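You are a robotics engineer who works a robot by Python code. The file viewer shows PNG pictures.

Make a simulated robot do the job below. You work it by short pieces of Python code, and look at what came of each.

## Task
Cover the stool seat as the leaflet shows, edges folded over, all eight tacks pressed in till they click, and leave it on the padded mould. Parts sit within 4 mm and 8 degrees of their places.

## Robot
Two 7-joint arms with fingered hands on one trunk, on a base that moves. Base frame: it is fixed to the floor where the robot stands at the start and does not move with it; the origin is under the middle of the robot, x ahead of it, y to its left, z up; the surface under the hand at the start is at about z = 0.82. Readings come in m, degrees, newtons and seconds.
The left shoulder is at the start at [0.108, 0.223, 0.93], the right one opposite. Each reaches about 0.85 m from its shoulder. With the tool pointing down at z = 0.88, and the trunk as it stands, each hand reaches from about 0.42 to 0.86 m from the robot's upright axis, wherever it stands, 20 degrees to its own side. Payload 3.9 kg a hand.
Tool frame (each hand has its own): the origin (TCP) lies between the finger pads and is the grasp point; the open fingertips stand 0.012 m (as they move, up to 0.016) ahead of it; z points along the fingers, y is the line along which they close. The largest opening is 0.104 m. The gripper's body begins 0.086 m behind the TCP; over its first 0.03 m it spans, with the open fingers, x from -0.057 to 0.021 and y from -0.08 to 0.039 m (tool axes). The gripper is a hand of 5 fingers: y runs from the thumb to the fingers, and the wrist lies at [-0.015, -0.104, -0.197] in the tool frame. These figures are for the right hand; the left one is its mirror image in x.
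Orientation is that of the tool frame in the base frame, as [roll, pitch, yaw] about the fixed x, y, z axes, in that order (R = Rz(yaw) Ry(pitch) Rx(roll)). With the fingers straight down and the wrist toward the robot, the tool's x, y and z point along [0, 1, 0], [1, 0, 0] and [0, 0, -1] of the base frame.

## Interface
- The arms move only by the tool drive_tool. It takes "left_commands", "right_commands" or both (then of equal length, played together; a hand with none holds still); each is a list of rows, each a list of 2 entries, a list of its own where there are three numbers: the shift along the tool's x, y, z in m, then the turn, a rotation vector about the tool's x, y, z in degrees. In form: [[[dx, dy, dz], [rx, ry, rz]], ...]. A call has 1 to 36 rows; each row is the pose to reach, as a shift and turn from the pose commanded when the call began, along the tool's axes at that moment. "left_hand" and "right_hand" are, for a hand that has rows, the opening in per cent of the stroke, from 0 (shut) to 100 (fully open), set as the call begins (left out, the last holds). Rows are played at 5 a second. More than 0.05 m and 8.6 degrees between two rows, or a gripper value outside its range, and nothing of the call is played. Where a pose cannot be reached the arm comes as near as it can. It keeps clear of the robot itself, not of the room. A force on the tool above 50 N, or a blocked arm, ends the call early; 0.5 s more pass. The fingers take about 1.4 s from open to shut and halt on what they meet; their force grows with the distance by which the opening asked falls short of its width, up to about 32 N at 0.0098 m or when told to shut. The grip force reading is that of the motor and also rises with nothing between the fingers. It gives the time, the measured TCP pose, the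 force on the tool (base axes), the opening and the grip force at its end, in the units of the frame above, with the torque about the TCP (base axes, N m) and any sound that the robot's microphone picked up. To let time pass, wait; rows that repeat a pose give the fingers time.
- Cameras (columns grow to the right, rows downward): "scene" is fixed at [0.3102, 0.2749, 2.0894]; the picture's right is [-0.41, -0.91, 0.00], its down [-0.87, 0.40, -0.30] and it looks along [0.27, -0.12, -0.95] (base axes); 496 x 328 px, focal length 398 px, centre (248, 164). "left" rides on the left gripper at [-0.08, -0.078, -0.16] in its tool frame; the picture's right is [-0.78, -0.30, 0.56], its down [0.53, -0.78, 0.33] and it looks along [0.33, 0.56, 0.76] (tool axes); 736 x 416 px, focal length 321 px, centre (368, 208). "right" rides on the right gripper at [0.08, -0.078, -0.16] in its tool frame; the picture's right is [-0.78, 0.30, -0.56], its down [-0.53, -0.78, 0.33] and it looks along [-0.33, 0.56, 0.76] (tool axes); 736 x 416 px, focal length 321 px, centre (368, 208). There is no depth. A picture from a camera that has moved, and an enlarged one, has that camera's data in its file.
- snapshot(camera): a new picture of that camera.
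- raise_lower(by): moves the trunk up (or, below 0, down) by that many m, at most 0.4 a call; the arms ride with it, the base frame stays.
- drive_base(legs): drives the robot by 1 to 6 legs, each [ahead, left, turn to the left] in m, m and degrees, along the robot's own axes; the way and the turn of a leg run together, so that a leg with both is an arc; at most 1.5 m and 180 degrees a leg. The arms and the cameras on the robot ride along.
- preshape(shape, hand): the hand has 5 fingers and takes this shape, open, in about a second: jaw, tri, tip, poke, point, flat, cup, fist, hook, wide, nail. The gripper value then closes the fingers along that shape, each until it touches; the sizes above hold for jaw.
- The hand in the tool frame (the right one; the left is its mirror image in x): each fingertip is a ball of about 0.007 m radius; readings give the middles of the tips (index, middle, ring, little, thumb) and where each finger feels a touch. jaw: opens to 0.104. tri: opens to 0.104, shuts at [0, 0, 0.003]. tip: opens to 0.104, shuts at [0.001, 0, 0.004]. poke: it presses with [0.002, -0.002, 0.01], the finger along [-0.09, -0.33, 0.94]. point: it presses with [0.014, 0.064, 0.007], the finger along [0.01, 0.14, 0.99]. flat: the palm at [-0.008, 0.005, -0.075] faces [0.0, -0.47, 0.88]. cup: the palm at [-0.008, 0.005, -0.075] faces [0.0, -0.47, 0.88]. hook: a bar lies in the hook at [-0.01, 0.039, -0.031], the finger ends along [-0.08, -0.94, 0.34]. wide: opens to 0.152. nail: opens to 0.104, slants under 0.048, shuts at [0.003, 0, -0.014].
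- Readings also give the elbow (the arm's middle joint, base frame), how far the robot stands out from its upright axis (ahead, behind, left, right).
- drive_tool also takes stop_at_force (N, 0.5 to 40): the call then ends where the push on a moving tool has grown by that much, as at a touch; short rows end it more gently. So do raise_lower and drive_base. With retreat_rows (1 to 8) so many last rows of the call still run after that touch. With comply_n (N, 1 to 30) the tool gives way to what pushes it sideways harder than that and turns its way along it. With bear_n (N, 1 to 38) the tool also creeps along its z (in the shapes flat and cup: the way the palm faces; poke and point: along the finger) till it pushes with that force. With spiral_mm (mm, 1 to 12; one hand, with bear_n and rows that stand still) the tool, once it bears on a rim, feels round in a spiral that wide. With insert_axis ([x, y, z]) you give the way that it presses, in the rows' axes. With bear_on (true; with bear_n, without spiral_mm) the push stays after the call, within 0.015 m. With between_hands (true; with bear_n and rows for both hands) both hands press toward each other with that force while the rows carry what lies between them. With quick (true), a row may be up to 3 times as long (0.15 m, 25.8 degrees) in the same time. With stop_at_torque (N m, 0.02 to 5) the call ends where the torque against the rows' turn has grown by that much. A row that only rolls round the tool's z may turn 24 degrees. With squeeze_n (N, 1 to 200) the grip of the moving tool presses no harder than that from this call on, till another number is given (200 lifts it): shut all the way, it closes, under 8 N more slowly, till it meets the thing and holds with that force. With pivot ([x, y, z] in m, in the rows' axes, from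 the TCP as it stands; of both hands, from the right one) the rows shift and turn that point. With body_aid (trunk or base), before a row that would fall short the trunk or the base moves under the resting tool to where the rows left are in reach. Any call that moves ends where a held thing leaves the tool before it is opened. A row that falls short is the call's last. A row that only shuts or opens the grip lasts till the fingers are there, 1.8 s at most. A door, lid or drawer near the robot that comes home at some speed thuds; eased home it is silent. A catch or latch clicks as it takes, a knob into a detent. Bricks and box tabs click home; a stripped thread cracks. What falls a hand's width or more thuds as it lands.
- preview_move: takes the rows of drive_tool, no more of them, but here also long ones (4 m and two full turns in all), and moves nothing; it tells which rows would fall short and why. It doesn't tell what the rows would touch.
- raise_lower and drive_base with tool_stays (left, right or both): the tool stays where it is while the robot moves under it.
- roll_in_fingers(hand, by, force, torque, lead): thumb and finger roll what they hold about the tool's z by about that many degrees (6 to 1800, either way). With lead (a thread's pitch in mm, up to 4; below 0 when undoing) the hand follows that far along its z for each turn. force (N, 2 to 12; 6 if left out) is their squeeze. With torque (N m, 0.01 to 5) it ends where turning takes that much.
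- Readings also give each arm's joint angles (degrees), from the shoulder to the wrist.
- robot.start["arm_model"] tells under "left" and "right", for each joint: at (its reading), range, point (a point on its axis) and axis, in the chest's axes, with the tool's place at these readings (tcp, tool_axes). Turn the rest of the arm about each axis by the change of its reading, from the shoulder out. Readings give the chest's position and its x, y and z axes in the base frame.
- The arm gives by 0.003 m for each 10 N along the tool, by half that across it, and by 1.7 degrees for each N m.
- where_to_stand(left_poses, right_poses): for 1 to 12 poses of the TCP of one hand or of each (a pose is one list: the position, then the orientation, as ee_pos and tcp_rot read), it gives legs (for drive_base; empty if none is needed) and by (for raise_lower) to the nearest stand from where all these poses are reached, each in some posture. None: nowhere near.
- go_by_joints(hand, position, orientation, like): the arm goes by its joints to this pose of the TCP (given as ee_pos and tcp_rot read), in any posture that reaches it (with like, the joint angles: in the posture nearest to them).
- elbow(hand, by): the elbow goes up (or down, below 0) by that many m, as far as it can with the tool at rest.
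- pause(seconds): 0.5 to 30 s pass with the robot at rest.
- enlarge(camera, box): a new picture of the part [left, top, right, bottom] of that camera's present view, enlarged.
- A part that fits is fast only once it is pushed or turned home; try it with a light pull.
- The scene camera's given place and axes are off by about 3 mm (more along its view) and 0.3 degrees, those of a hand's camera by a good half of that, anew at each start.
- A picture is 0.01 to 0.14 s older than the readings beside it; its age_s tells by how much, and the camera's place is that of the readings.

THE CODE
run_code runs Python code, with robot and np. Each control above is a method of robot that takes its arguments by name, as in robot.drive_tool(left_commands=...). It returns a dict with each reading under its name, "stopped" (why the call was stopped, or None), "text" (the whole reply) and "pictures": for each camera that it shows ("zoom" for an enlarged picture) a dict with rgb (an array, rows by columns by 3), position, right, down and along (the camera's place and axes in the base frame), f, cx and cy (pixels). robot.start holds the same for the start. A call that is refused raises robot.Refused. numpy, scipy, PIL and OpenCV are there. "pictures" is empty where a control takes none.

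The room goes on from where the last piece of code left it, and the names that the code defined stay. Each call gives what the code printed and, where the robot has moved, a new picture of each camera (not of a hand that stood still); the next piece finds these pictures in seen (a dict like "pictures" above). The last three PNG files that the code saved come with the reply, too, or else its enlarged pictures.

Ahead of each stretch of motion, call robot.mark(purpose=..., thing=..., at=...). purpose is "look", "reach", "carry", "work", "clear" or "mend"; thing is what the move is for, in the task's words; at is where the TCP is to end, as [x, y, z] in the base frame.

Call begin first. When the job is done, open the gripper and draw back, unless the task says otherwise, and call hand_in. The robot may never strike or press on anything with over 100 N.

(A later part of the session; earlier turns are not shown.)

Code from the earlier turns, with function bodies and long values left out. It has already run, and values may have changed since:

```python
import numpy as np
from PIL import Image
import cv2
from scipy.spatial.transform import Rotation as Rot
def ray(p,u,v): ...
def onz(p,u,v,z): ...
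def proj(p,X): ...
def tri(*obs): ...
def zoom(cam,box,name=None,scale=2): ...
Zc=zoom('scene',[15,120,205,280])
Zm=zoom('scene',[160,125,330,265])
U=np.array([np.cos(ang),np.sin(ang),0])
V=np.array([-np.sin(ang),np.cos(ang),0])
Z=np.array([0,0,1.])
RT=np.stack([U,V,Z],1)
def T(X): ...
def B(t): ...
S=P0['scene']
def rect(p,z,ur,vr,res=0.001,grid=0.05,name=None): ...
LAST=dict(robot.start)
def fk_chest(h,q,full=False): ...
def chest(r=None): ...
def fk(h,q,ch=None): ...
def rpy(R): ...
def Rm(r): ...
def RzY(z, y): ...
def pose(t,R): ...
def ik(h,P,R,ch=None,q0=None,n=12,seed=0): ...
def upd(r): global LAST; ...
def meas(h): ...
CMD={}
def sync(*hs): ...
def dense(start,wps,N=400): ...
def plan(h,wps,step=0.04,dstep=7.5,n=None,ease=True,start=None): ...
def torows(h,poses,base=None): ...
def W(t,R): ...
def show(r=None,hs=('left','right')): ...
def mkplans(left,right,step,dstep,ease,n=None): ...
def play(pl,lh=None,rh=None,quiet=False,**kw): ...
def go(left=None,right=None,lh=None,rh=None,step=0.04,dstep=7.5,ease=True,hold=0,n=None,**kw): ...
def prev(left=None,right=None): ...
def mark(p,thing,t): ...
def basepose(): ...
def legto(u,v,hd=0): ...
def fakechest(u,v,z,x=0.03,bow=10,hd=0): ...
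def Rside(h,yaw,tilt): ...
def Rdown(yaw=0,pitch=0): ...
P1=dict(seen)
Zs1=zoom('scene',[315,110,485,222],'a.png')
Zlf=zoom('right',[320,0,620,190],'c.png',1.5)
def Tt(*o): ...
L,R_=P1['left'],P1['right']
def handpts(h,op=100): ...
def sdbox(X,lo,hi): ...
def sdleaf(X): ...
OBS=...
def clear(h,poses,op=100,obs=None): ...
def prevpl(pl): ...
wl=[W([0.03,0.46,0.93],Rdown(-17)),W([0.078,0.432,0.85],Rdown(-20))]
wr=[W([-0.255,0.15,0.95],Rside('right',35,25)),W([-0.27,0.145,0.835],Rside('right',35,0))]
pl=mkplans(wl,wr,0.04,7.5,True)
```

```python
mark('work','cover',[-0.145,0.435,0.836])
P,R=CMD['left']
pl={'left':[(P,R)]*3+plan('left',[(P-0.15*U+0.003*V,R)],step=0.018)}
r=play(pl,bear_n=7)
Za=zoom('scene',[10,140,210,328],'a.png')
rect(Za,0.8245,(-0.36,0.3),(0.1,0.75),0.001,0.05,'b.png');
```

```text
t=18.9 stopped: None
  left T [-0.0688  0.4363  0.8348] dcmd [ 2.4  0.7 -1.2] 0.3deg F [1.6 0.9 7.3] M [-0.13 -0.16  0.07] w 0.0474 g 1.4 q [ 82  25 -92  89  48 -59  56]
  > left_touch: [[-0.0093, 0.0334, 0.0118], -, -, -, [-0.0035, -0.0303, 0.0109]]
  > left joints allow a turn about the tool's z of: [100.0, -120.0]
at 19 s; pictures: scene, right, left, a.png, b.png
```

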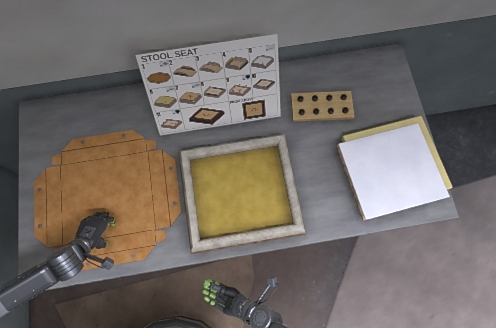

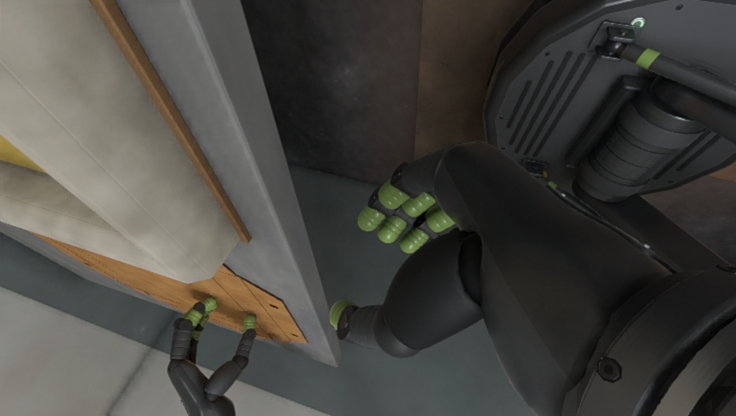

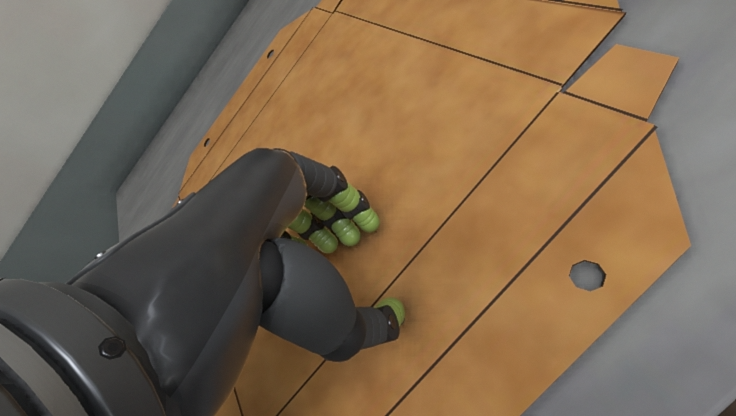

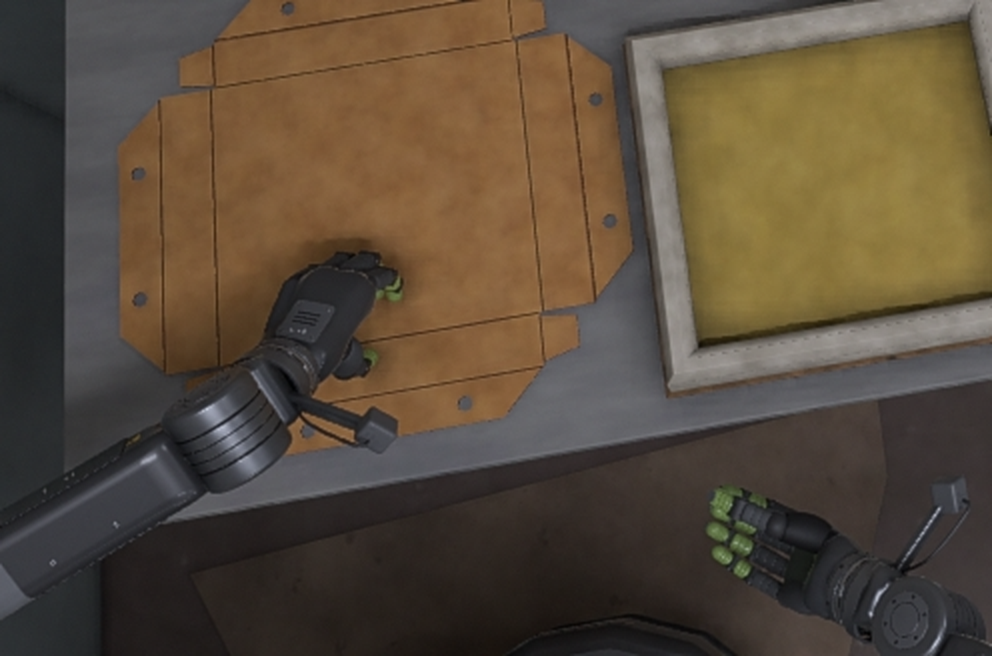

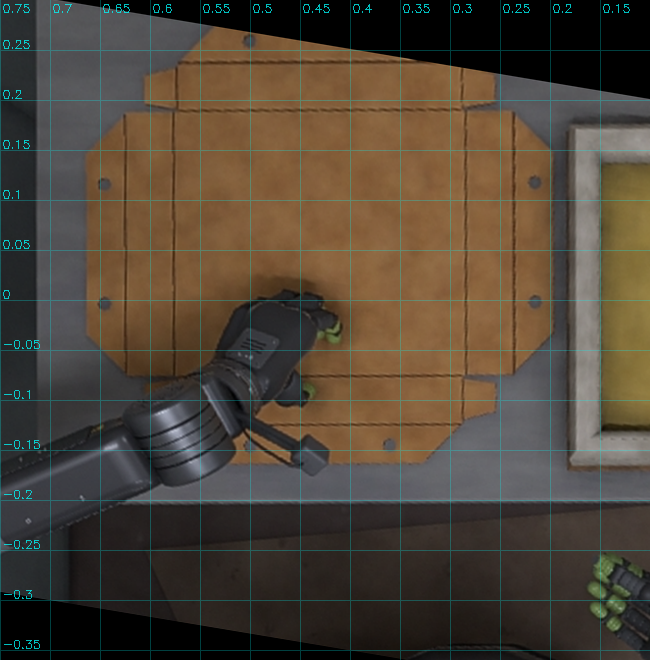

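```python
mark('mend','cover',[-0.015,0.45,0.84])
r=go(left=[W([-0.06,0.44,0.853],Rdown(-17,3)),W([-0.02,0.45,0.85],Rdown(-10,8))],step=0.02)
r=upd(robot.preshape(shape='flat',hand='left'));show(r,('left',))
def tips(h):
    P,R=meas(h);return T(P+np.array(LAST[h+'_fingertips'])@R.T)
print(LAST['left_fingertips']);print(tips('left'))
```

```text
t=20.5 stopped: None
  left T [-0.0218  0.4503  0.8452] dcmd [-1.8  0.3 -4.8] 0.3deg F [ 0.4  0.8 -0.4] M [-0.02 -0.04 -0.01] w 0.0519 g 0.0 q [ 80  24 -90  85  38 -59  66]
  > left joints allow a turn about the tool's z of: [100.0, -100.0]
t=21.4 stopped: None
  left T [-0.0218  0.4501  0.8454] dcmd [-1.8  0.1 -4.6] 0.3deg F [-0.5 -0.1 -0.2] M [ 0.01 -0.02 -0.03] w 0.0961 g 0.1 q [ 80  24 -90  85  38 -59  66]
[[-0.0114, 0.0927, -0.0208], [0.0109, 0.1045, -0.017], [0.0318, 0.0896, -0.0172], [0.0543, 0.072, -0.0322], [-0.0452, 0.052, -0.0462]]
[[0.0638 0.423  0.8785]
 [0.0797 0.4428 0.8765]
 [0.0689 0.466  0.8747]
 [0.0537 0.4915 0.8873]
 [0.0147 0.3974 0.8981]]
at 21 s; pictures: scene, left
```

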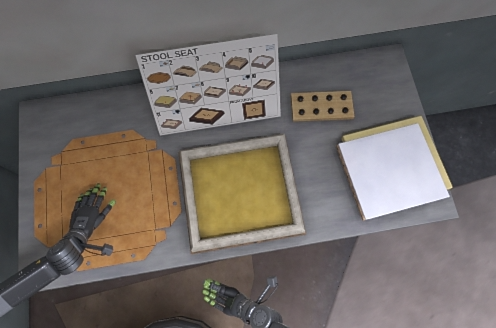

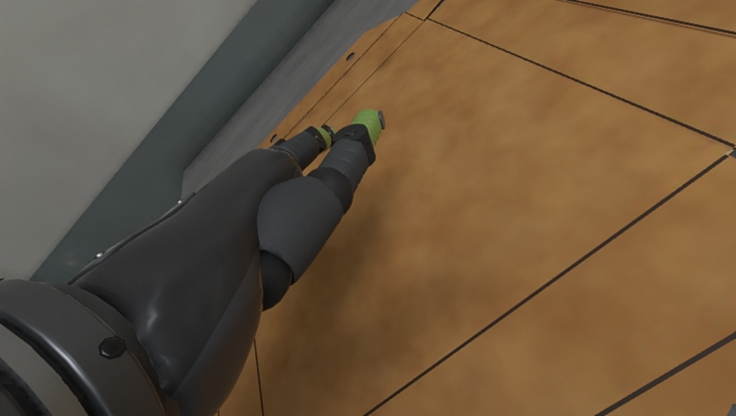

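```python
def rotT(axis,deg): return Rot.from_rotvec(RT@np.array(axis,float)/np.linalg.norm(axis)*np.radians(deg)).as_matrix()
sync('left');P,R=CMD['left']
R2=rotT([1,0,0],5)@R
tp=np.array(LAST['left_fingertips'])[:3].mean(0)
P2=B([0.075,0.434,0.842])-R2@tp
r=go(left=[(P2,R2)],step=0.02)
r=go(left=[(P2-0.018*Z,R2)],step=0.004,ease=False,stop_at_force=3)
print(tips('left'))
P,R=CMD['left']
mark('work','cover',T(P-0.22*U))
pl={'left':[(P,R)]*2+plan('left',[(P-0.08*U,R)],step=0.015)}
r=play(pl,bear_n=7)
print(tips('left'))
Za=zoom('scene',[10,140,210,328])
rect(Za,0.8245,(-0.36,0.3),(0.1,0.75),0.001,0.05,'b.png');
```

```text
t=22.7 stopped: None
  left T [-0.0181  0.442   0.8099] dcmd [-0.5 -0.9 -1.6] 0.6deg F [ 0.5  0.5 -0.1] M [-0.   -0.03 -0.01] w 0.0 g 0.1 q [ 79  19 -93  79  35 -60  66]
  > left joints allow a turn about the tool's z of: [100.0, -90.0]
t=24.3 stopped: None
  left T [-0.0181  0.4413  0.7942] dcmd [-0.5 -1.5  0.7] 0.6deg F [0.2 0.1 1.7] M [-0.05 -0.2  -0.01] w 0.0 g 0.0 q [ 77  18 -93  78  33 -58  66]
  > left_touch: [[-0.0122, 0.0963, -0.0183], [0.0101, 0.1058, -0.0149], -, -, -]
  > left joints allow a turn about the tool's z of: [40.0, -90.0]
[[0.0694 0.4102 0.8307]
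 [0.0848 0.4305 0.8293]
 [0.0796 0.4531 0.8324]
 [0.0597 0.4794 0.8432]
 [0.0226 0.3872 0.8447]]
t=26.6 stopped: None
  left T [-0.0962  0.4419  0.7962] dcmd [ 1.4 -0.9  2.7] 0.5deg F [0.4 1.1 2.7] M [-0.02 -0.21  0.  ] w 0.0 g 0.1 q [ 74  24 -93  98  26 -70  75]
  > left_touch: [-, [0.0093, 0.1056, -0.0132], -, -, -]
  > left joints allow a turn about the tool's z of: [50.0, -140.0]
[[-0.0073  0.4106  0.8308]
 [ 0.0052  0.4317  0.829 ]
 [ 0.0014  0.4538  0.8345]
 [-0.0185  0.4801  0.8453]
 [-0.0555  0.3893  0.8463]]
at 27 s; pictures: scene, left, b.png
```

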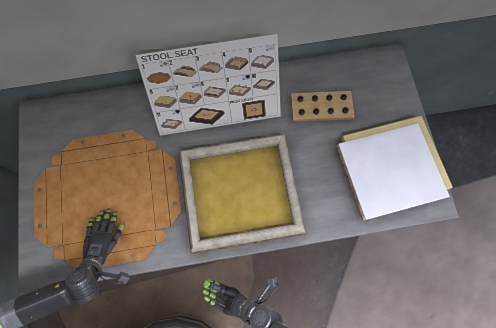

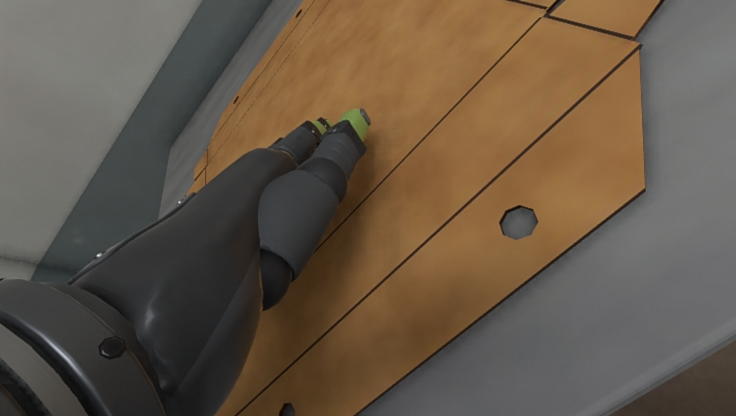

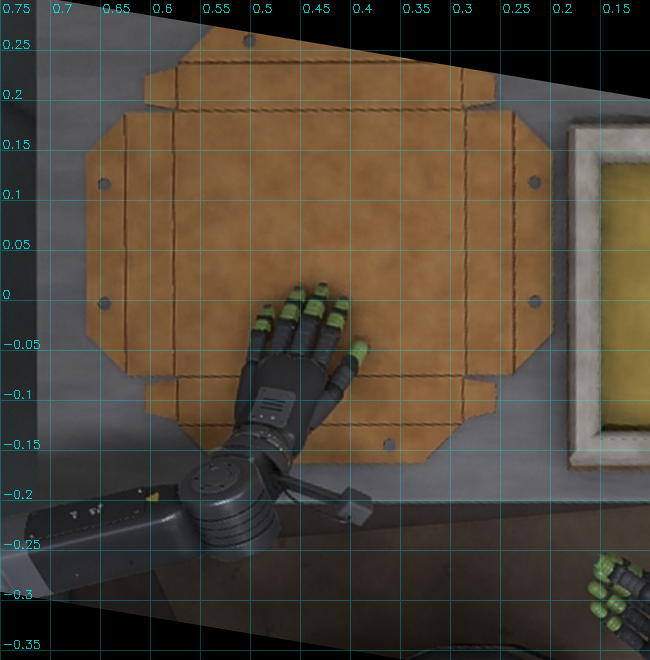

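```python
mark('mend','cover',T(CMD['left'][0]-0.03*U))
P,R=CMD['left']
r=go(left=[(P-0.008*Z,R)],step=0.004,ease=False,hold=2)
print(tips('left'),LAST['left_fingertips'])
```

```text
t=28.2 stopped: None
  left T [-0.097   0.4418  0.7918] dcmd [-0.8 -0.1  3.6] 1.1deg F [-0.2  1.3  6.8] M [-0.1  -0.67  0.1 ] w 0.0962 g 0.1 q [ 73  24 -93  98  24 -69  76]
  > left_mean force: [-0.6, 0.68, 6.54]
  > left_touch: [[-0.0126, 0.0963, -0.0188], [0.0109, 0.1056, -0.0161], -, -, -]
  > right_mean force: [0.06, -0.08, -0.1]
  > left joints allow a turn about the tool's z of: [50.0, -140.0]
[[-0.009   0.4108  0.829 ]
 [ 0.0055  0.4322  0.8285]
 [-0.0001  0.4538  0.8318]
 [-0.0202  0.4801  0.8422]
 [-0.0573  0.3894  0.8428]] [[-0.0122, 0.0966, -0.0246], [0.0113, 0.1067, -0.0207], [0.0318, 0.0978, -0.0237], [0.055, 0.0749, -0.0356], [-0.0404, 0.0556, -0.047]]
at 28 s; pictures: scene, right, left
```

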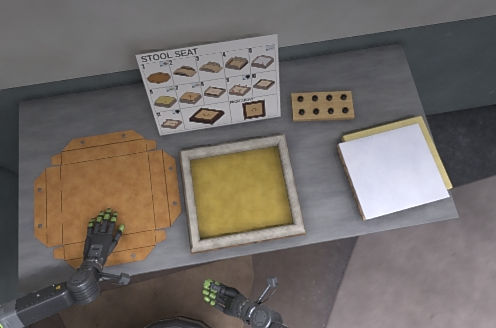

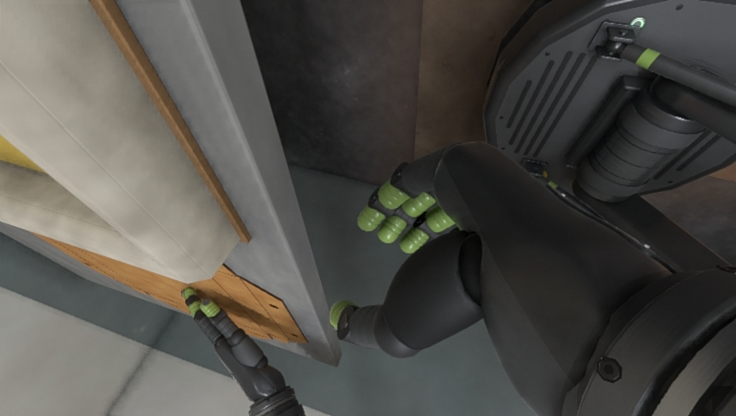

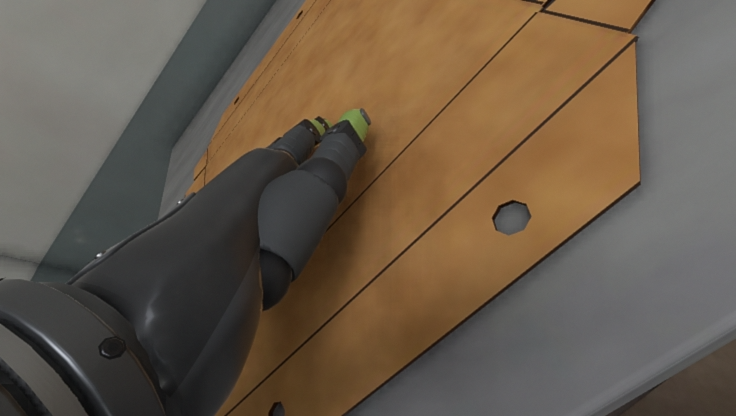

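```python
P,R=CMD['left']
pl={'left':[(P-0.005*Z,R),(P-0.006*Z-0.004*U,R),(P-0.006*Z-0.011*U,R),(P-0.006*Z-0.018*U,R),(P-0.006*Z-0.025*U,R)]}
r=play(pl)
print(tips('left'),LAST['left_fingertips'])
Za=zoom('scene',[10,140,210,328])
rect(Za,0.8245,(-0.36,0.3),(0.1,0.75),0.001,0.05,'b.png');
```

```text
t=29.7 stopped: None
  left T [-0.1181  0.4405  0.7889] dcmd [ 3.1 -1.4  6.7] 1.7deg F [ 3.7  0.2 10.8] M [-0.19 -0.96  0.05] w 0.0002 g 0.0 q [ 71  25 -94 102  20 -72  79]
  > left_touch: [[-0.0125, 0.096, -0.0214], [0.0108, 0.1066, -0.0176], -, -, -]
  > left joints allow a turn about the tool's z of: [60.0, -120.0]
[[-0.0302  0.4094  0.8284]
 [-0.0147  0.4295  0.8279]
 [-0.0216  0.4527  0.8298]
 [-0.0417  0.4791  0.8397]
 [-0.0789  0.3884  0.8407]] [[-0.0123, 0.0971, -0.0259], [0.0101, 0.1084, -0.0218], [0.0318, 0.0978, -0.0237], [0.055, 0.0749, -0.0356], [-0.0404, 0.0556, -0.047]]
at 30 s; pictures: scene, right, left, b.png
```

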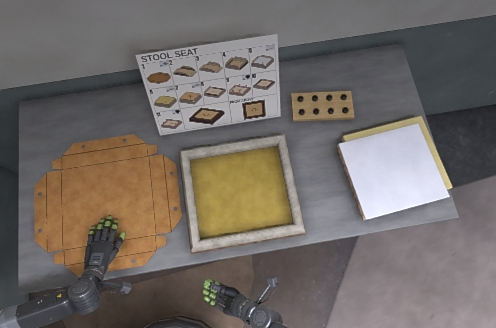

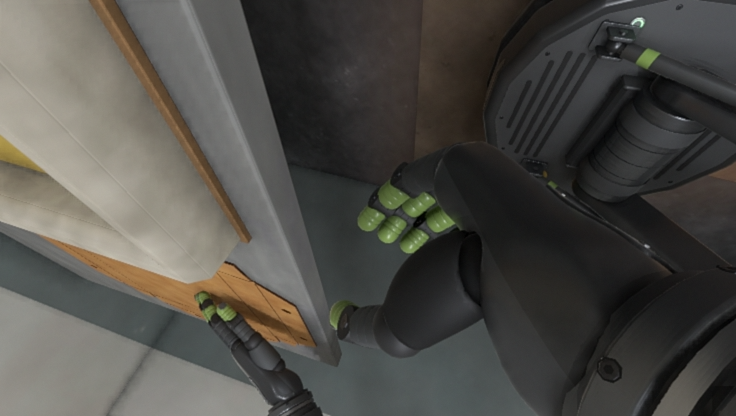

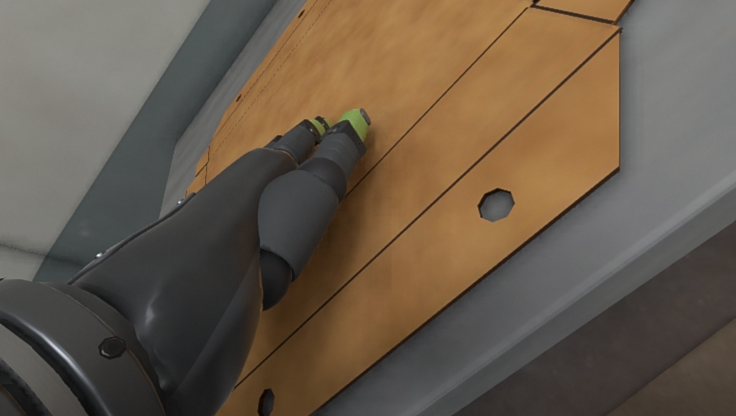

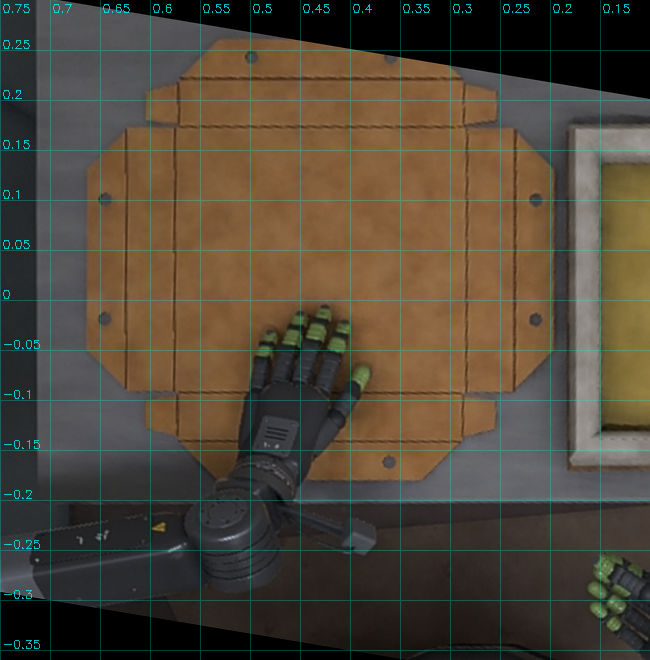

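```python
P,R=CMD['left']
mark('work','cover',T(P-0.135*U))
r=go(left=[(P-0.135*U+0.004*V-0.001*Z,R)],step=0.015)
print(tips('left'))
Za=zoom('scene',[10,140,210,328])
rect(Za,0.8245,(-0.36,0.3),(0.1,0.75),0.001,0.05,'b.png');
```

```text
t=32.5 stopped: None
  left T [-0.2528  0.4449  0.7878] dcmd [ 3.4 -1.   6.6] 2.3deg F [ 4.1 -0.5 14.1] M [-0.23 -1.26  0.05] w 0.0002 g 0.0 q [  66   28 -100  126   10  -92   90]
  > left_touch: [[-0.0134, 0.0953, -0.0197], [0.0104, 0.1064, -0.016], -, -, -]
  > left joints allow a turn about the tool's z of: [80.0, -30.0]
[[-0.1666  0.4147  0.8264]
 [-0.1513  0.4355  0.8269]
 [-0.1568  0.4573  0.8297]
 [-0.1771  0.4836  0.8395]
 [-0.214   0.3928  0.8399]]
at 32 s; pictures: scene, left, b.png
```

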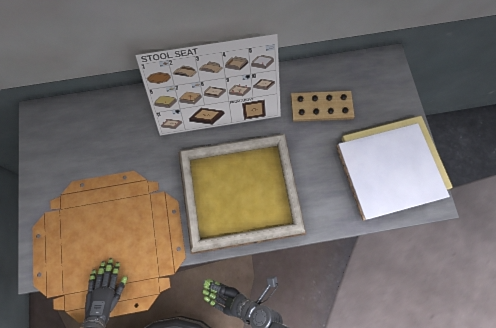

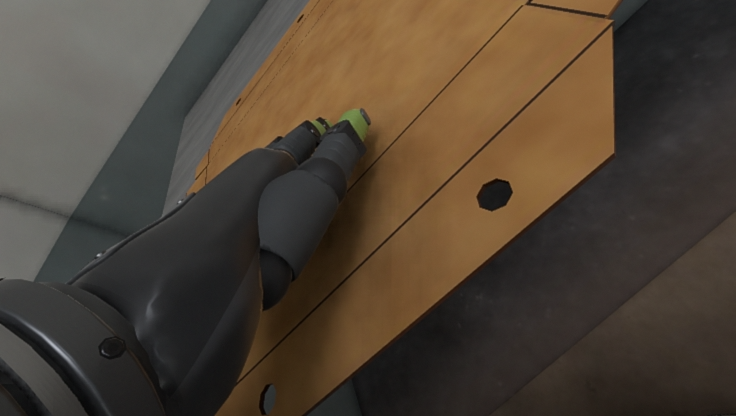

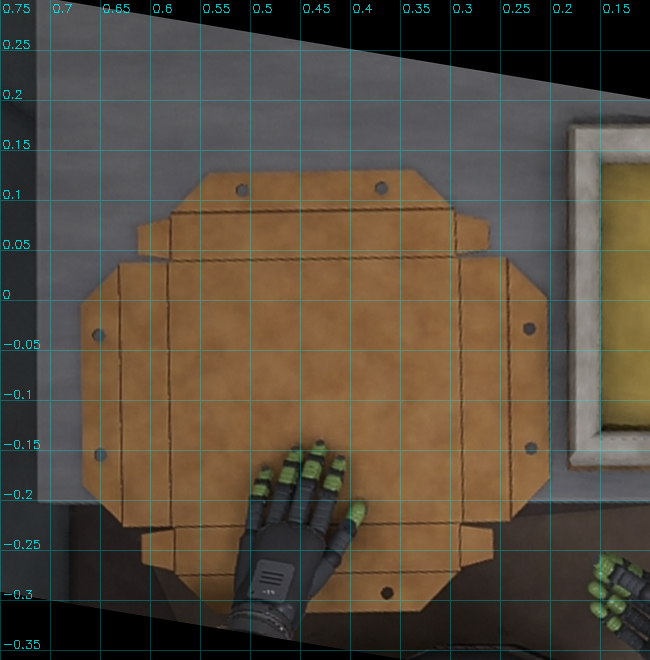

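```python
def snap(cam,name=None,scale=1.5):
    p=dict(robot.snapshot(camera=cam)['pictures'][cam])
    im=Image.fromarray(p['rgb']);im=im.resize((int(im.width*scale),int(im.height*scale)),Image.LANCZOS)
    p['rgb']=np.array(im);p['f']*=scale;p['cx']*=scale;p['cy']*=scale
    if name: im.save(name)
    return p
def drawT(p,polys,name,col=(255,0,0),pts=None):
    im=np.ascontiguousarray(p['rgb'].copy())
    for pl_ in polys:
        q=proj(p,B(np.array(pl_,float)))-0.5
        cv2.polylines(im,[np.round(q*16).astype(np.int32)],False,col,1,cv2.LINE_AA,4)
    if pts is not None:
        for q in proj(p,B(np.array(pts,float)))-0.5: cv2.circle(im,tuple(int(x) for x in np.round(q*16)),48,(0,255,255),1,cv2.LINE_AA,4)
    Image.fromarray(im).save(name)
HU,HV,WH,FH=0.1325,0.145,0.049,0.039
def blank(c,yaw=0):
    q=[(HU+WH+FH,0),(HU+WH+FH,HV-0.003-FH),(HU+WH,HV-0.003),(HU+0.034,HV+0.031),(HU+0.007,HV+0.031),(HU,HV),(HU-0.002,HV+WH),(HU-0.002-FH,HV+WH+FH),(0,HV+WH+FH)]
    q=np.array(q);o=np.r_[q,(q*[-1,1])[::-1],q*[-1,-1],(q*[1,-1])[::-1]]
    a=np.radians(yaw);M=np.array([[np.cos(a),-np.sin(a)],[np.sin(a),np.cos(a)]])
    f=lambda o:np.c_[np.array(o)@M.T+c[:2],np.full(len(o),c[2])]
    return [f(o),f([(HU,HV),(HU,-HV),(-HU,-HV),(-HU,HV),(HU,HV)])]
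pr=snap('right','a.png')
drawT(pr,blank(np.array([-0.092,0.439,0.8245]),0.8),'b.png')
```

```text
at 32 s; pictures: a.png, b.png
```

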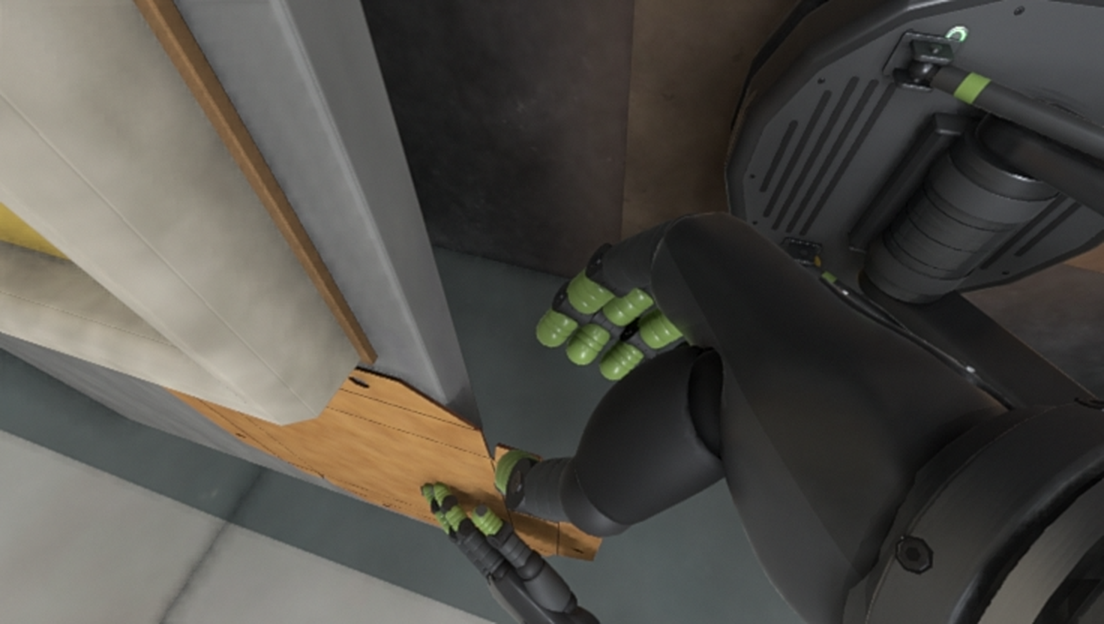

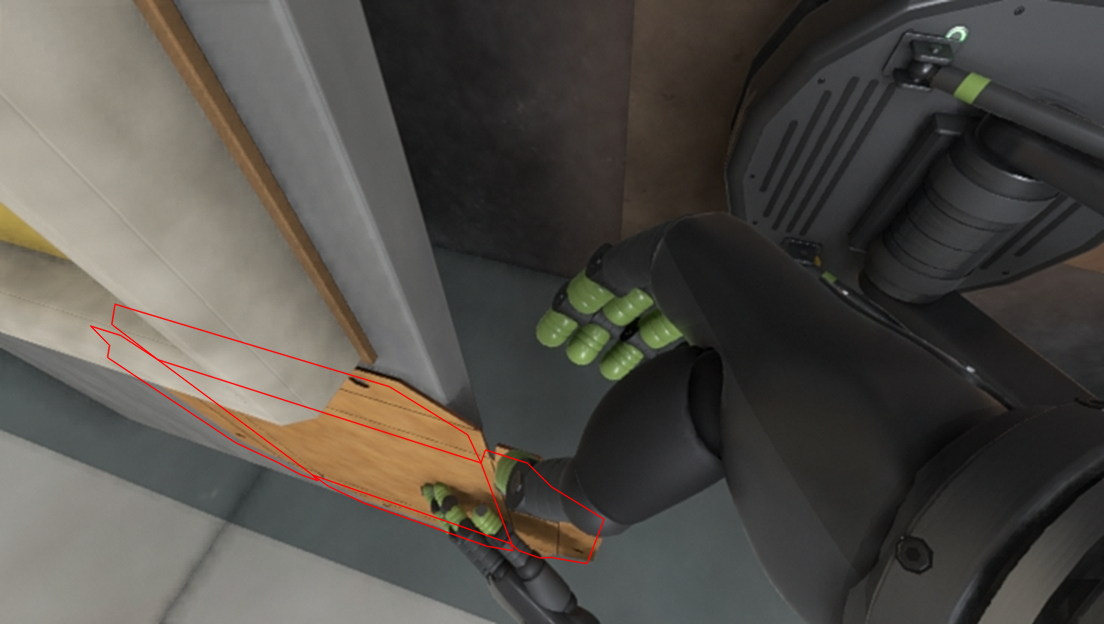

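```python
P,R=CMD['left']
mark('work','cover',T(P+0.01*U))
Pa=P+0.085*U+0.002*Z
r=go(left=[(P+0.012*Z,R),(P+0.03*U+0.027*Z,R),(P+0.075*U+0.024*Z,R),(P+0.085*U+0.012*Z,R)],step=0.022,quiet=True)
pl={'left':[(Pa+0.004*Z,R),(Pa,R)]+plan('left',[(Pa-0.081*U-0.001*Z,R)],step=0.014,start=(Pa,R))}
r=play(pl)
print(tips('left'))
Za=zoom('scene',[10,140,210,328])
rect(Za,0.8245,(-0.36,0.3),(0.1,0.75),0.001,0.05,'b.png');
```

```text
t=36.9 stopped: None
  left T [-0.2487  0.4437  0.7899] dcmd [ 3.5 -2.2  7.7] 2.0deg F [ 4.6  0.2 12. ] M [-0.22 -1.03  0.09] w 0.0959 g 0.1 q [ 66  28 -99 126  11 -92  89]
  > left_touch: [[-0.0121, 0.0953, -0.0194], [0.0101, 0.1057, -0.0164], -, -, -]
  > left joints allow a turn about the tool's z of: [80.0, -30.0]
[[-0.1614  0.4141  0.8286]
 [-0.147   0.4339  0.8285]
 [-0.1525  0.4572  0.8323]
 [-0.1726  0.4821  0.8414]
 [-0.2098  0.3914  0.8417]]
at 37 s; pictures: scene, left, b.png
```

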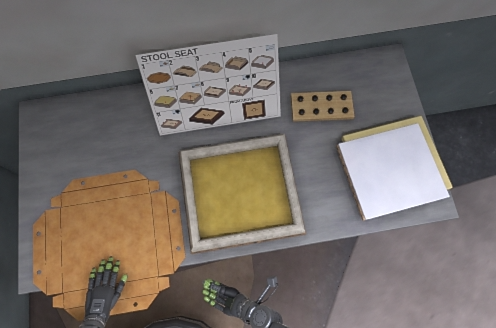

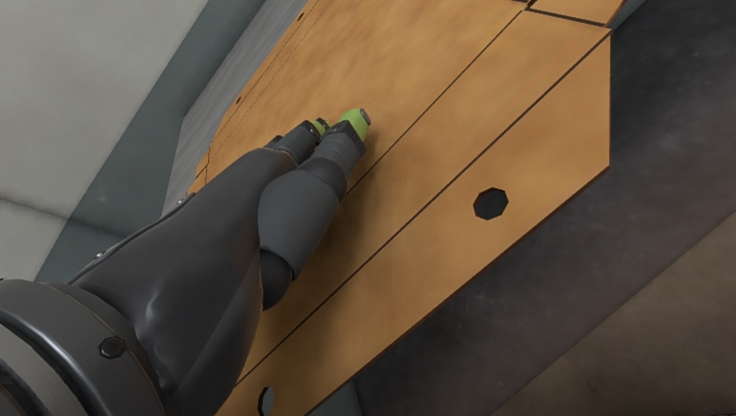

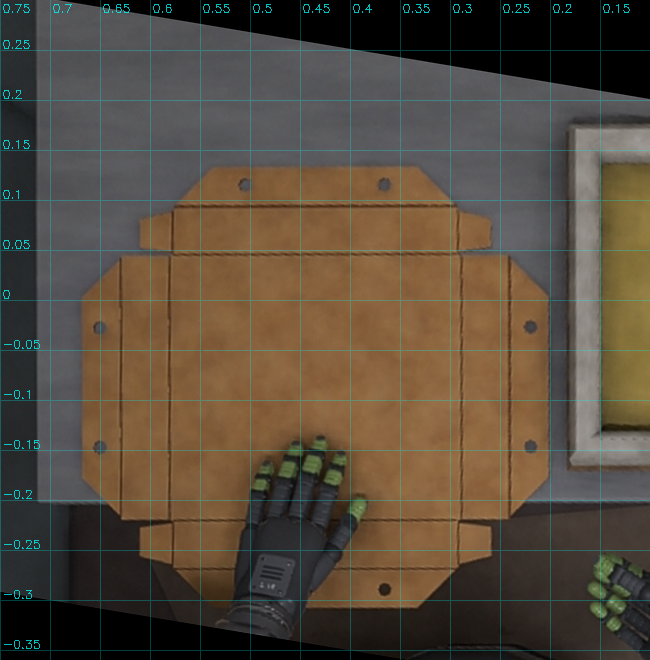

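```python
P,R=CMD['left']
mark('mend','cover',T(P+0.035*Z))
r=go(left=[(P+0.033*Z+0.003*U,R)],step=0.012)
print(tips('left'))
pr=zoom('right',[220,250,440,400],'a.png',1.5)
```

```text
t=38.5 stopped: None
  left T [-0.2487  0.4446  0.8151] dcmd [ 0.5 -1.4 -0.1] 0.6deg F [-0.2 -0.6  0. ] M [-0.02 -0.03  0.  ] w 0.0002 g 0.1 q [ 69  28 -96 128  18 -94  87]
  > left joints allow a turn about the tool's z of: [260.0, -70.0]
[[-0.161   0.4135  0.8489]
 [-0.1473  0.4336  0.8448]
 [-0.1507  0.4573  0.8535]
 [-0.1704  0.4822  0.8636]
 [-0.2078  0.3916  0.8647]]
at 38 s; pictures: scene, left, a.png
```

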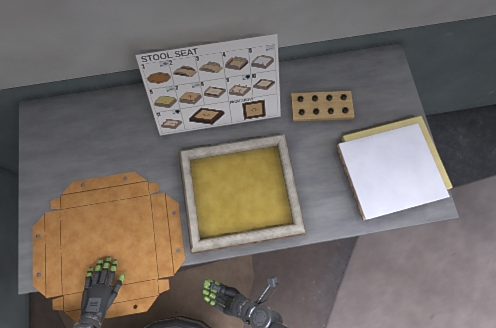

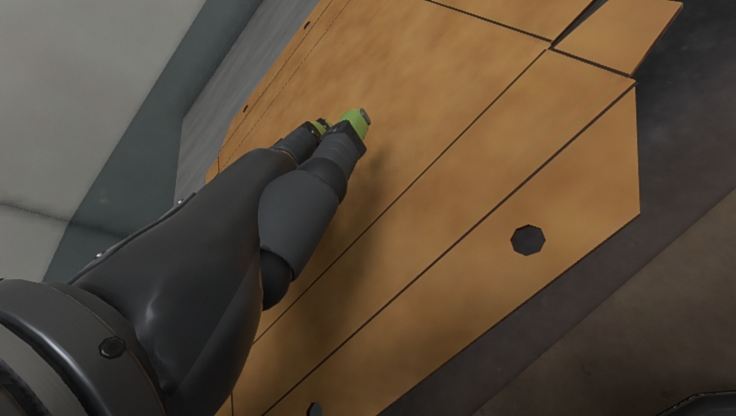

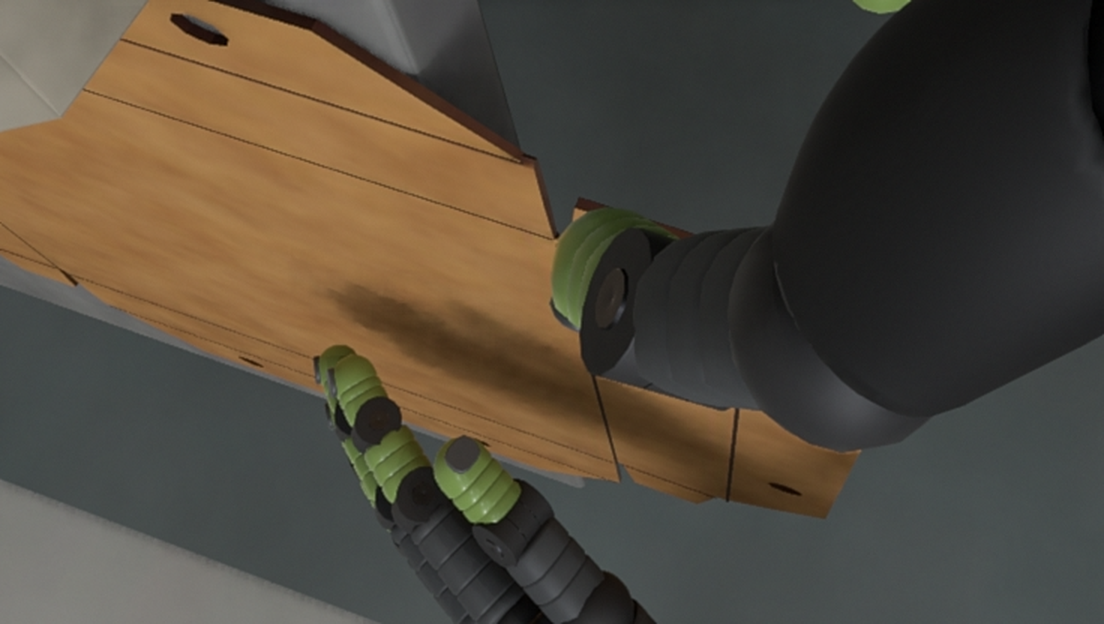

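```python
def cov(name='b.png',z=0.8245):
    Za=zoom('scene',[10,140,210,328]);rect(Za,z,(-0.36,0.2),(0.1,0.75),0.001,0.05,name);return Za
P,R=CMD['left']
mark('mend','cover',T(P+0.08*U-0.03*Z))
r=go(left=[(P+0.03*U+0.01*Z,R),(P+0.07*U+0.008*Z,R),(P+0.08*U-0.005*Z,R),(P+0.08*U-0.034*Z,R)],step=0.02)
print(tips('left'),LAST['left_fingertips'])
cov();
```

```text
t=40.6 stopped: None
  left T [-0.1697  0.4449  0.7864] dcmd [-0.5 -1.   5.2] 1.6deg F [-3.7  1.9  9.9] M [-0.25 -1.05  0.07] w 0.0002 g 0.0 q [ 69  28 -95 112  17 -79  82]
  > left_touch: [[-0.0119, 0.0986, -0.0226], [0.0102, 0.1085, -0.0199], [0.0323, 0.0973, -0.0188], -, -]
  > left joints allow a turn about the tool's z of: [60.0, -100.0]
[[-0.0799  0.415   0.8274]
 [-0.0653  0.4336  0.8283]
 [-0.0726  0.4577  0.8288]
 [-0.0932  0.4831  0.8374]
 [-0.1305  0.3925  0.8379]] [[-0.0103, 0.099, -0.0272], [0.0106, 0.1098, -0.0247], [0.033, 0.0983, -0.0251], [0.055, 0.0749, -0.0356], [-0.0404, 0.0556, -0.047]]
at 41 s; pictures: scene, left, b.png
```

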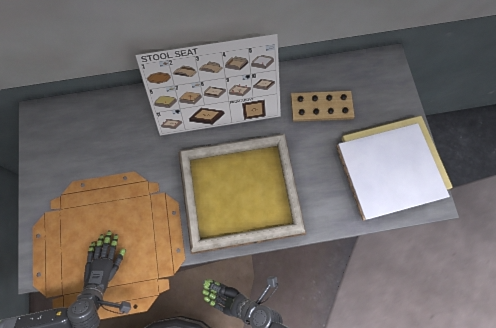

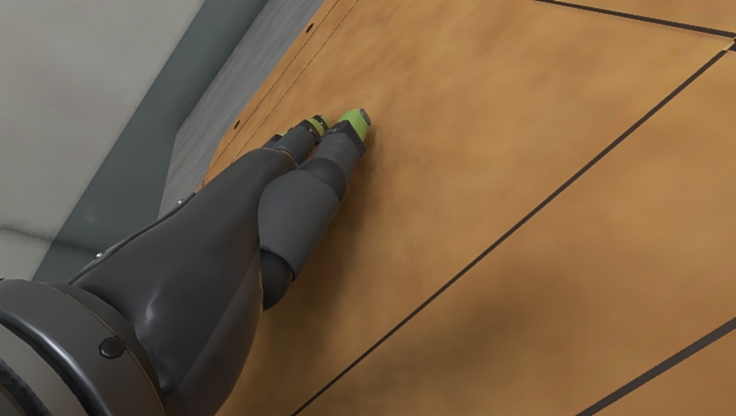

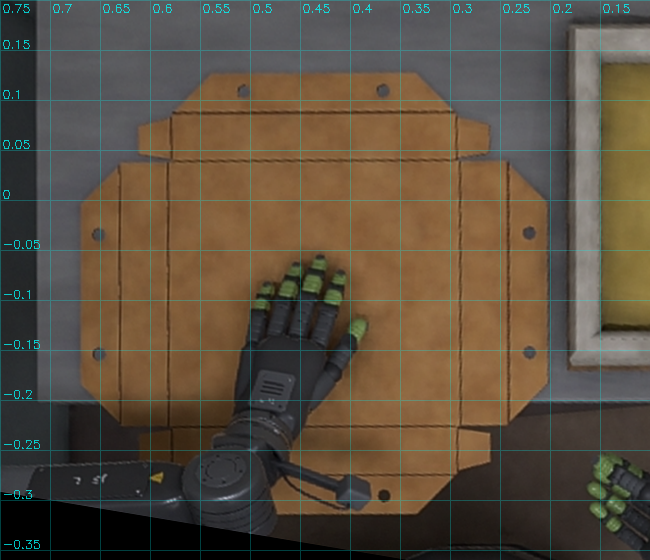

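```python
P,R=CMD['left']
mark('work','cover',T(P-0.083*U))
r=go(left=[(P-0.01*U-0.002*Z,R),(P-0.084*U-0.002*Z,R)],step=0.012)
print(tips('left'))
cov();
```

```text
t=43.0 stopped: None
  left T [-0.249   0.4437  0.7889] dcmd [ 4.2 -2.3  9.7] 2.4deg F [ 4.9 -0.  14. ] M [-0.24 -1.17  0.1 ] w 0.0002 g 0.0 q [ 65  28 -98 125  10 -92  89]
  > left_touch: [[-0.011, 0.0962, -0.0203], [0.0105, 0.1068, -0.0156], -, -, -]
  > left joints allow a turn about the tool's z of: [80.0, -30.0]
[[-0.163   0.4138  0.8282]
 [-0.1473  0.4338  0.8281]
 [-0.1527  0.4567  0.8315]
 [-0.1733  0.4823  0.8407]
 [-0.2104  0.3916  0.8412]]
at 43 s; pictures: scene, right, left, b.png
```

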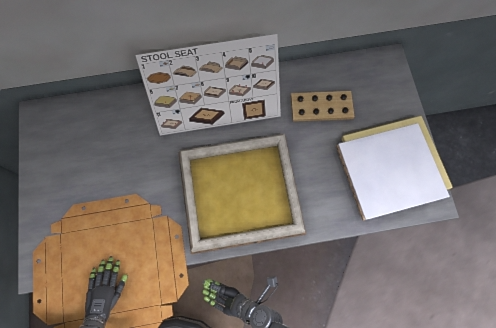

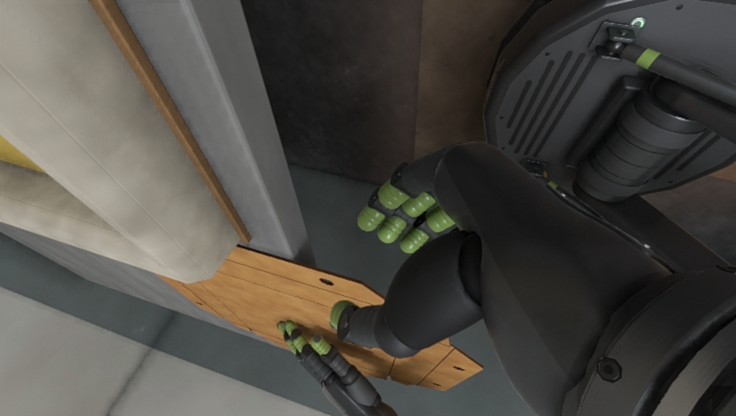

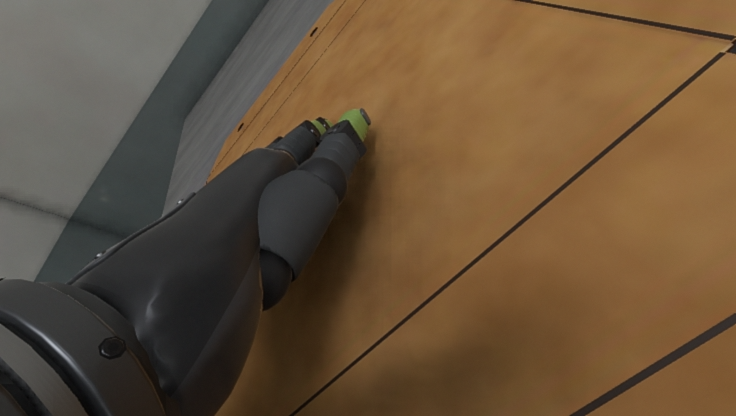

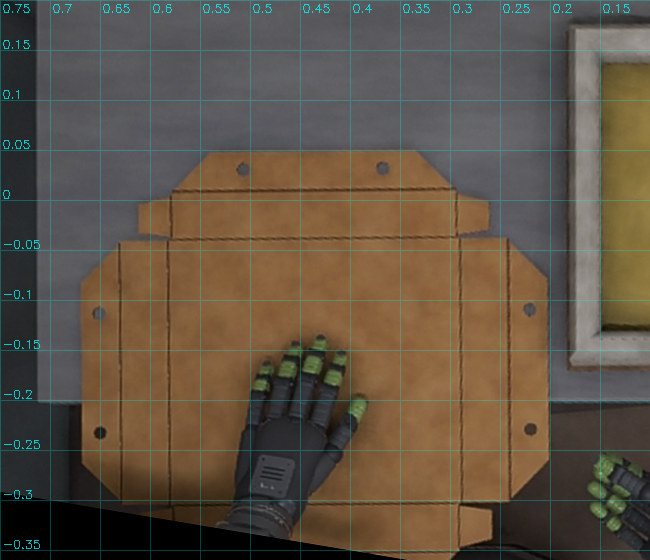

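```python
sync('right')
Rr=Rside('right',25,5)
wr=[W([-0.24,0.19,0.8265],Rr),W([-0.226,0.224,0.8235],Rr)]
pl=mkplans(None,wr,0.018,5,True)
clear('right',pl['right'],45);prevpl(pl)
mark('reach','cover',[-0.226,0.224,0.8235])
r=play(pl,rh=30)
print(tips('right'))
pr=snap('right','a.png');cov();
```

```text
right 7 {'table': (0.01, 6, [0.006, 0.03, 0.004]), 'mould': (0.0458, 6, [0.085, -0.085, -0.17]), 'leaflet': (0.441, 6, [0.085, -0.085, -0.17])}
every row is in reach
t=45.7 stopped: None
  right T [-0.2257  0.2234  0.8241] dcmd [ 0.3 -0.6  0.6] 0.5deg F [ 0.3 -0.   0.1] M [-0.06 -0.05 -0.01] w 0.03 g 0.1 q [  78   74 -111  117  -73   18  -48]
  > left_touch: [[-0.012, 0.0948, -0.0186], [0.0103, 0.1059, -0.0166], -, -, -]
  > right joints allow a turn about the tool's z of: [360.0, 0.0]
[[-0.2189  0.2229  0.8014]
 [-0.2345  0.2299  0.8021]
 [-0.2506  0.2333  0.8016]
 [-0.2708  0.2292  0.7993]
 [-0.2236  0.2282  0.847 ]]
at 46 s; pictures: scene, right, a.png, b.png
```

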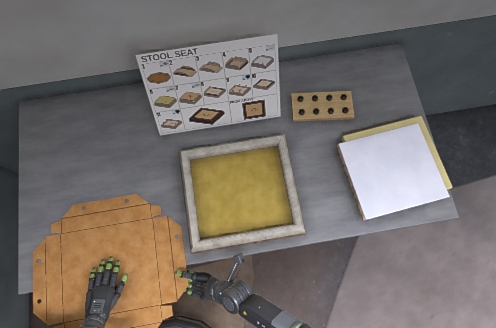

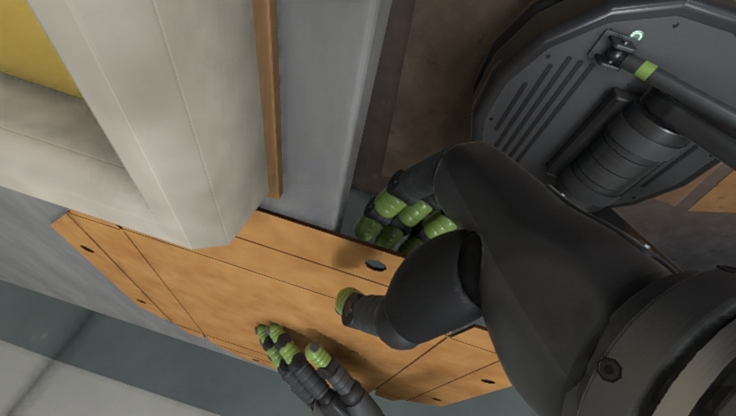

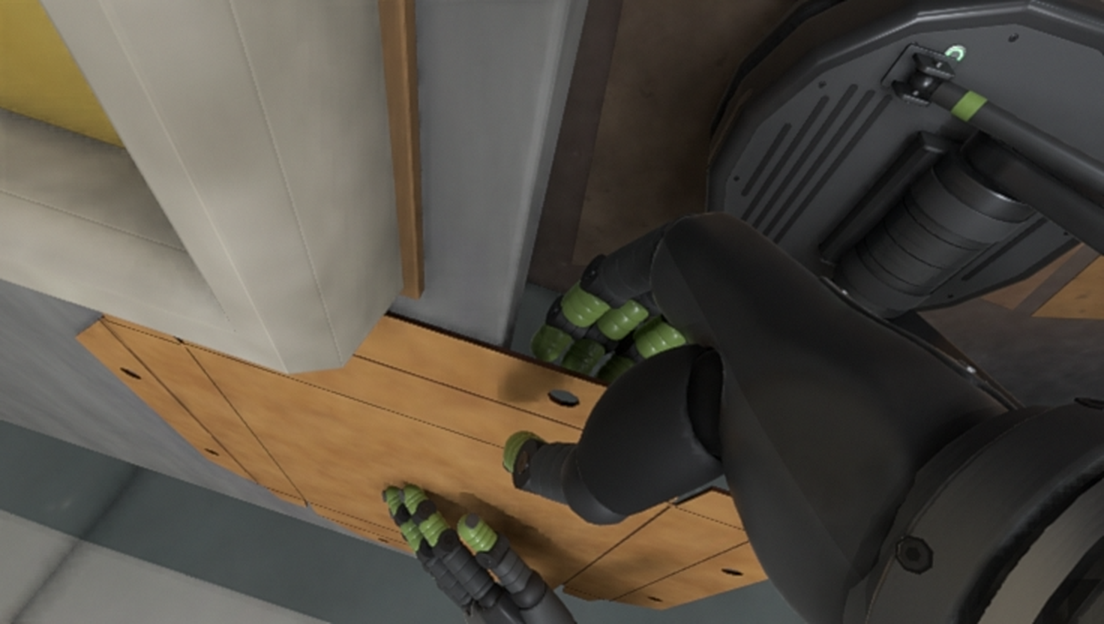

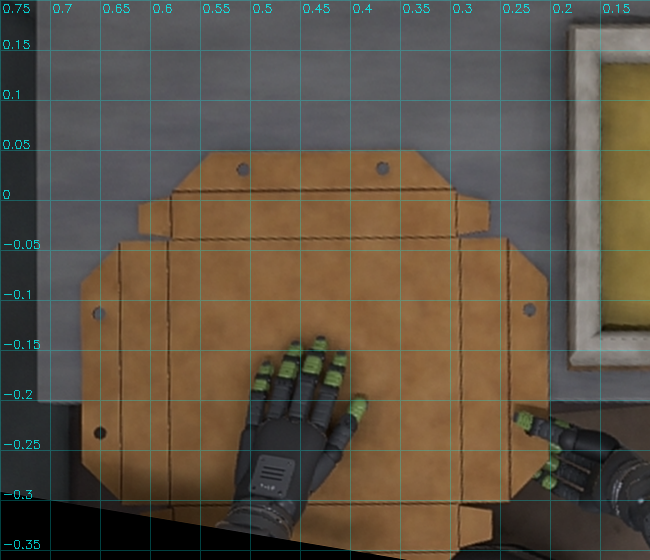

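```python
print(T(onz(pr,564,398,0.8245)))
def grip(h,val,rows=1,**kw):
    pl={h:[CMD[h]]*rows}
    return play(pl,**({'lh':val} if h=='left' else {'rh':val}),**kw)
r=grip('right',0,squeeze_n=16)
print(tips('right'))
pr=zoom('right',[280,170,480,340],'a.png',1.5)
```

```text
[-0.233   0.2157  0.8245]
t=47.3 stopped: None
  right T [-0.2256  0.2231  0.824 ] dcmd [ 0.4 -0.9  0.5] 0.5deg F [-0.8 -0.5  0.4] M [-0.06 -0.19  0.06] w 0.0003 g 15.8 q [  78   74 -111  117  -73   18  -49]
  > left_mean force: [5.13, -1.39, 14.99]
  > left_touch: [[-0.0114, 0.0957, -0.0199], [0.0105, 0.1058, -0.0159], -, -, -]
  > right_mean force: [0.18, -0.22, -0.01]
  > right_touch: [[0.0058, -0.0031, 0.0038], [-0.011, -0.0025, 0.0036], [-0.0277, -0.002, 0.0012], [-0.0441, -0.0009, -0.0118], [-0.0002, -0.0044, 0.0034]]
  > right joints allow a turn about the tool's z of: [360.0, 0.0]
[[-0.2189  0.2241  0.8209]
 [-0.2348  0.231   0.8198]
 [-0.2511  0.2357  0.8196]
 [-0.2705  0.2312  0.8213]
 [-0.224   0.227   0.8346]]
at 47 s; pictures: scene, right, left, a.png
```

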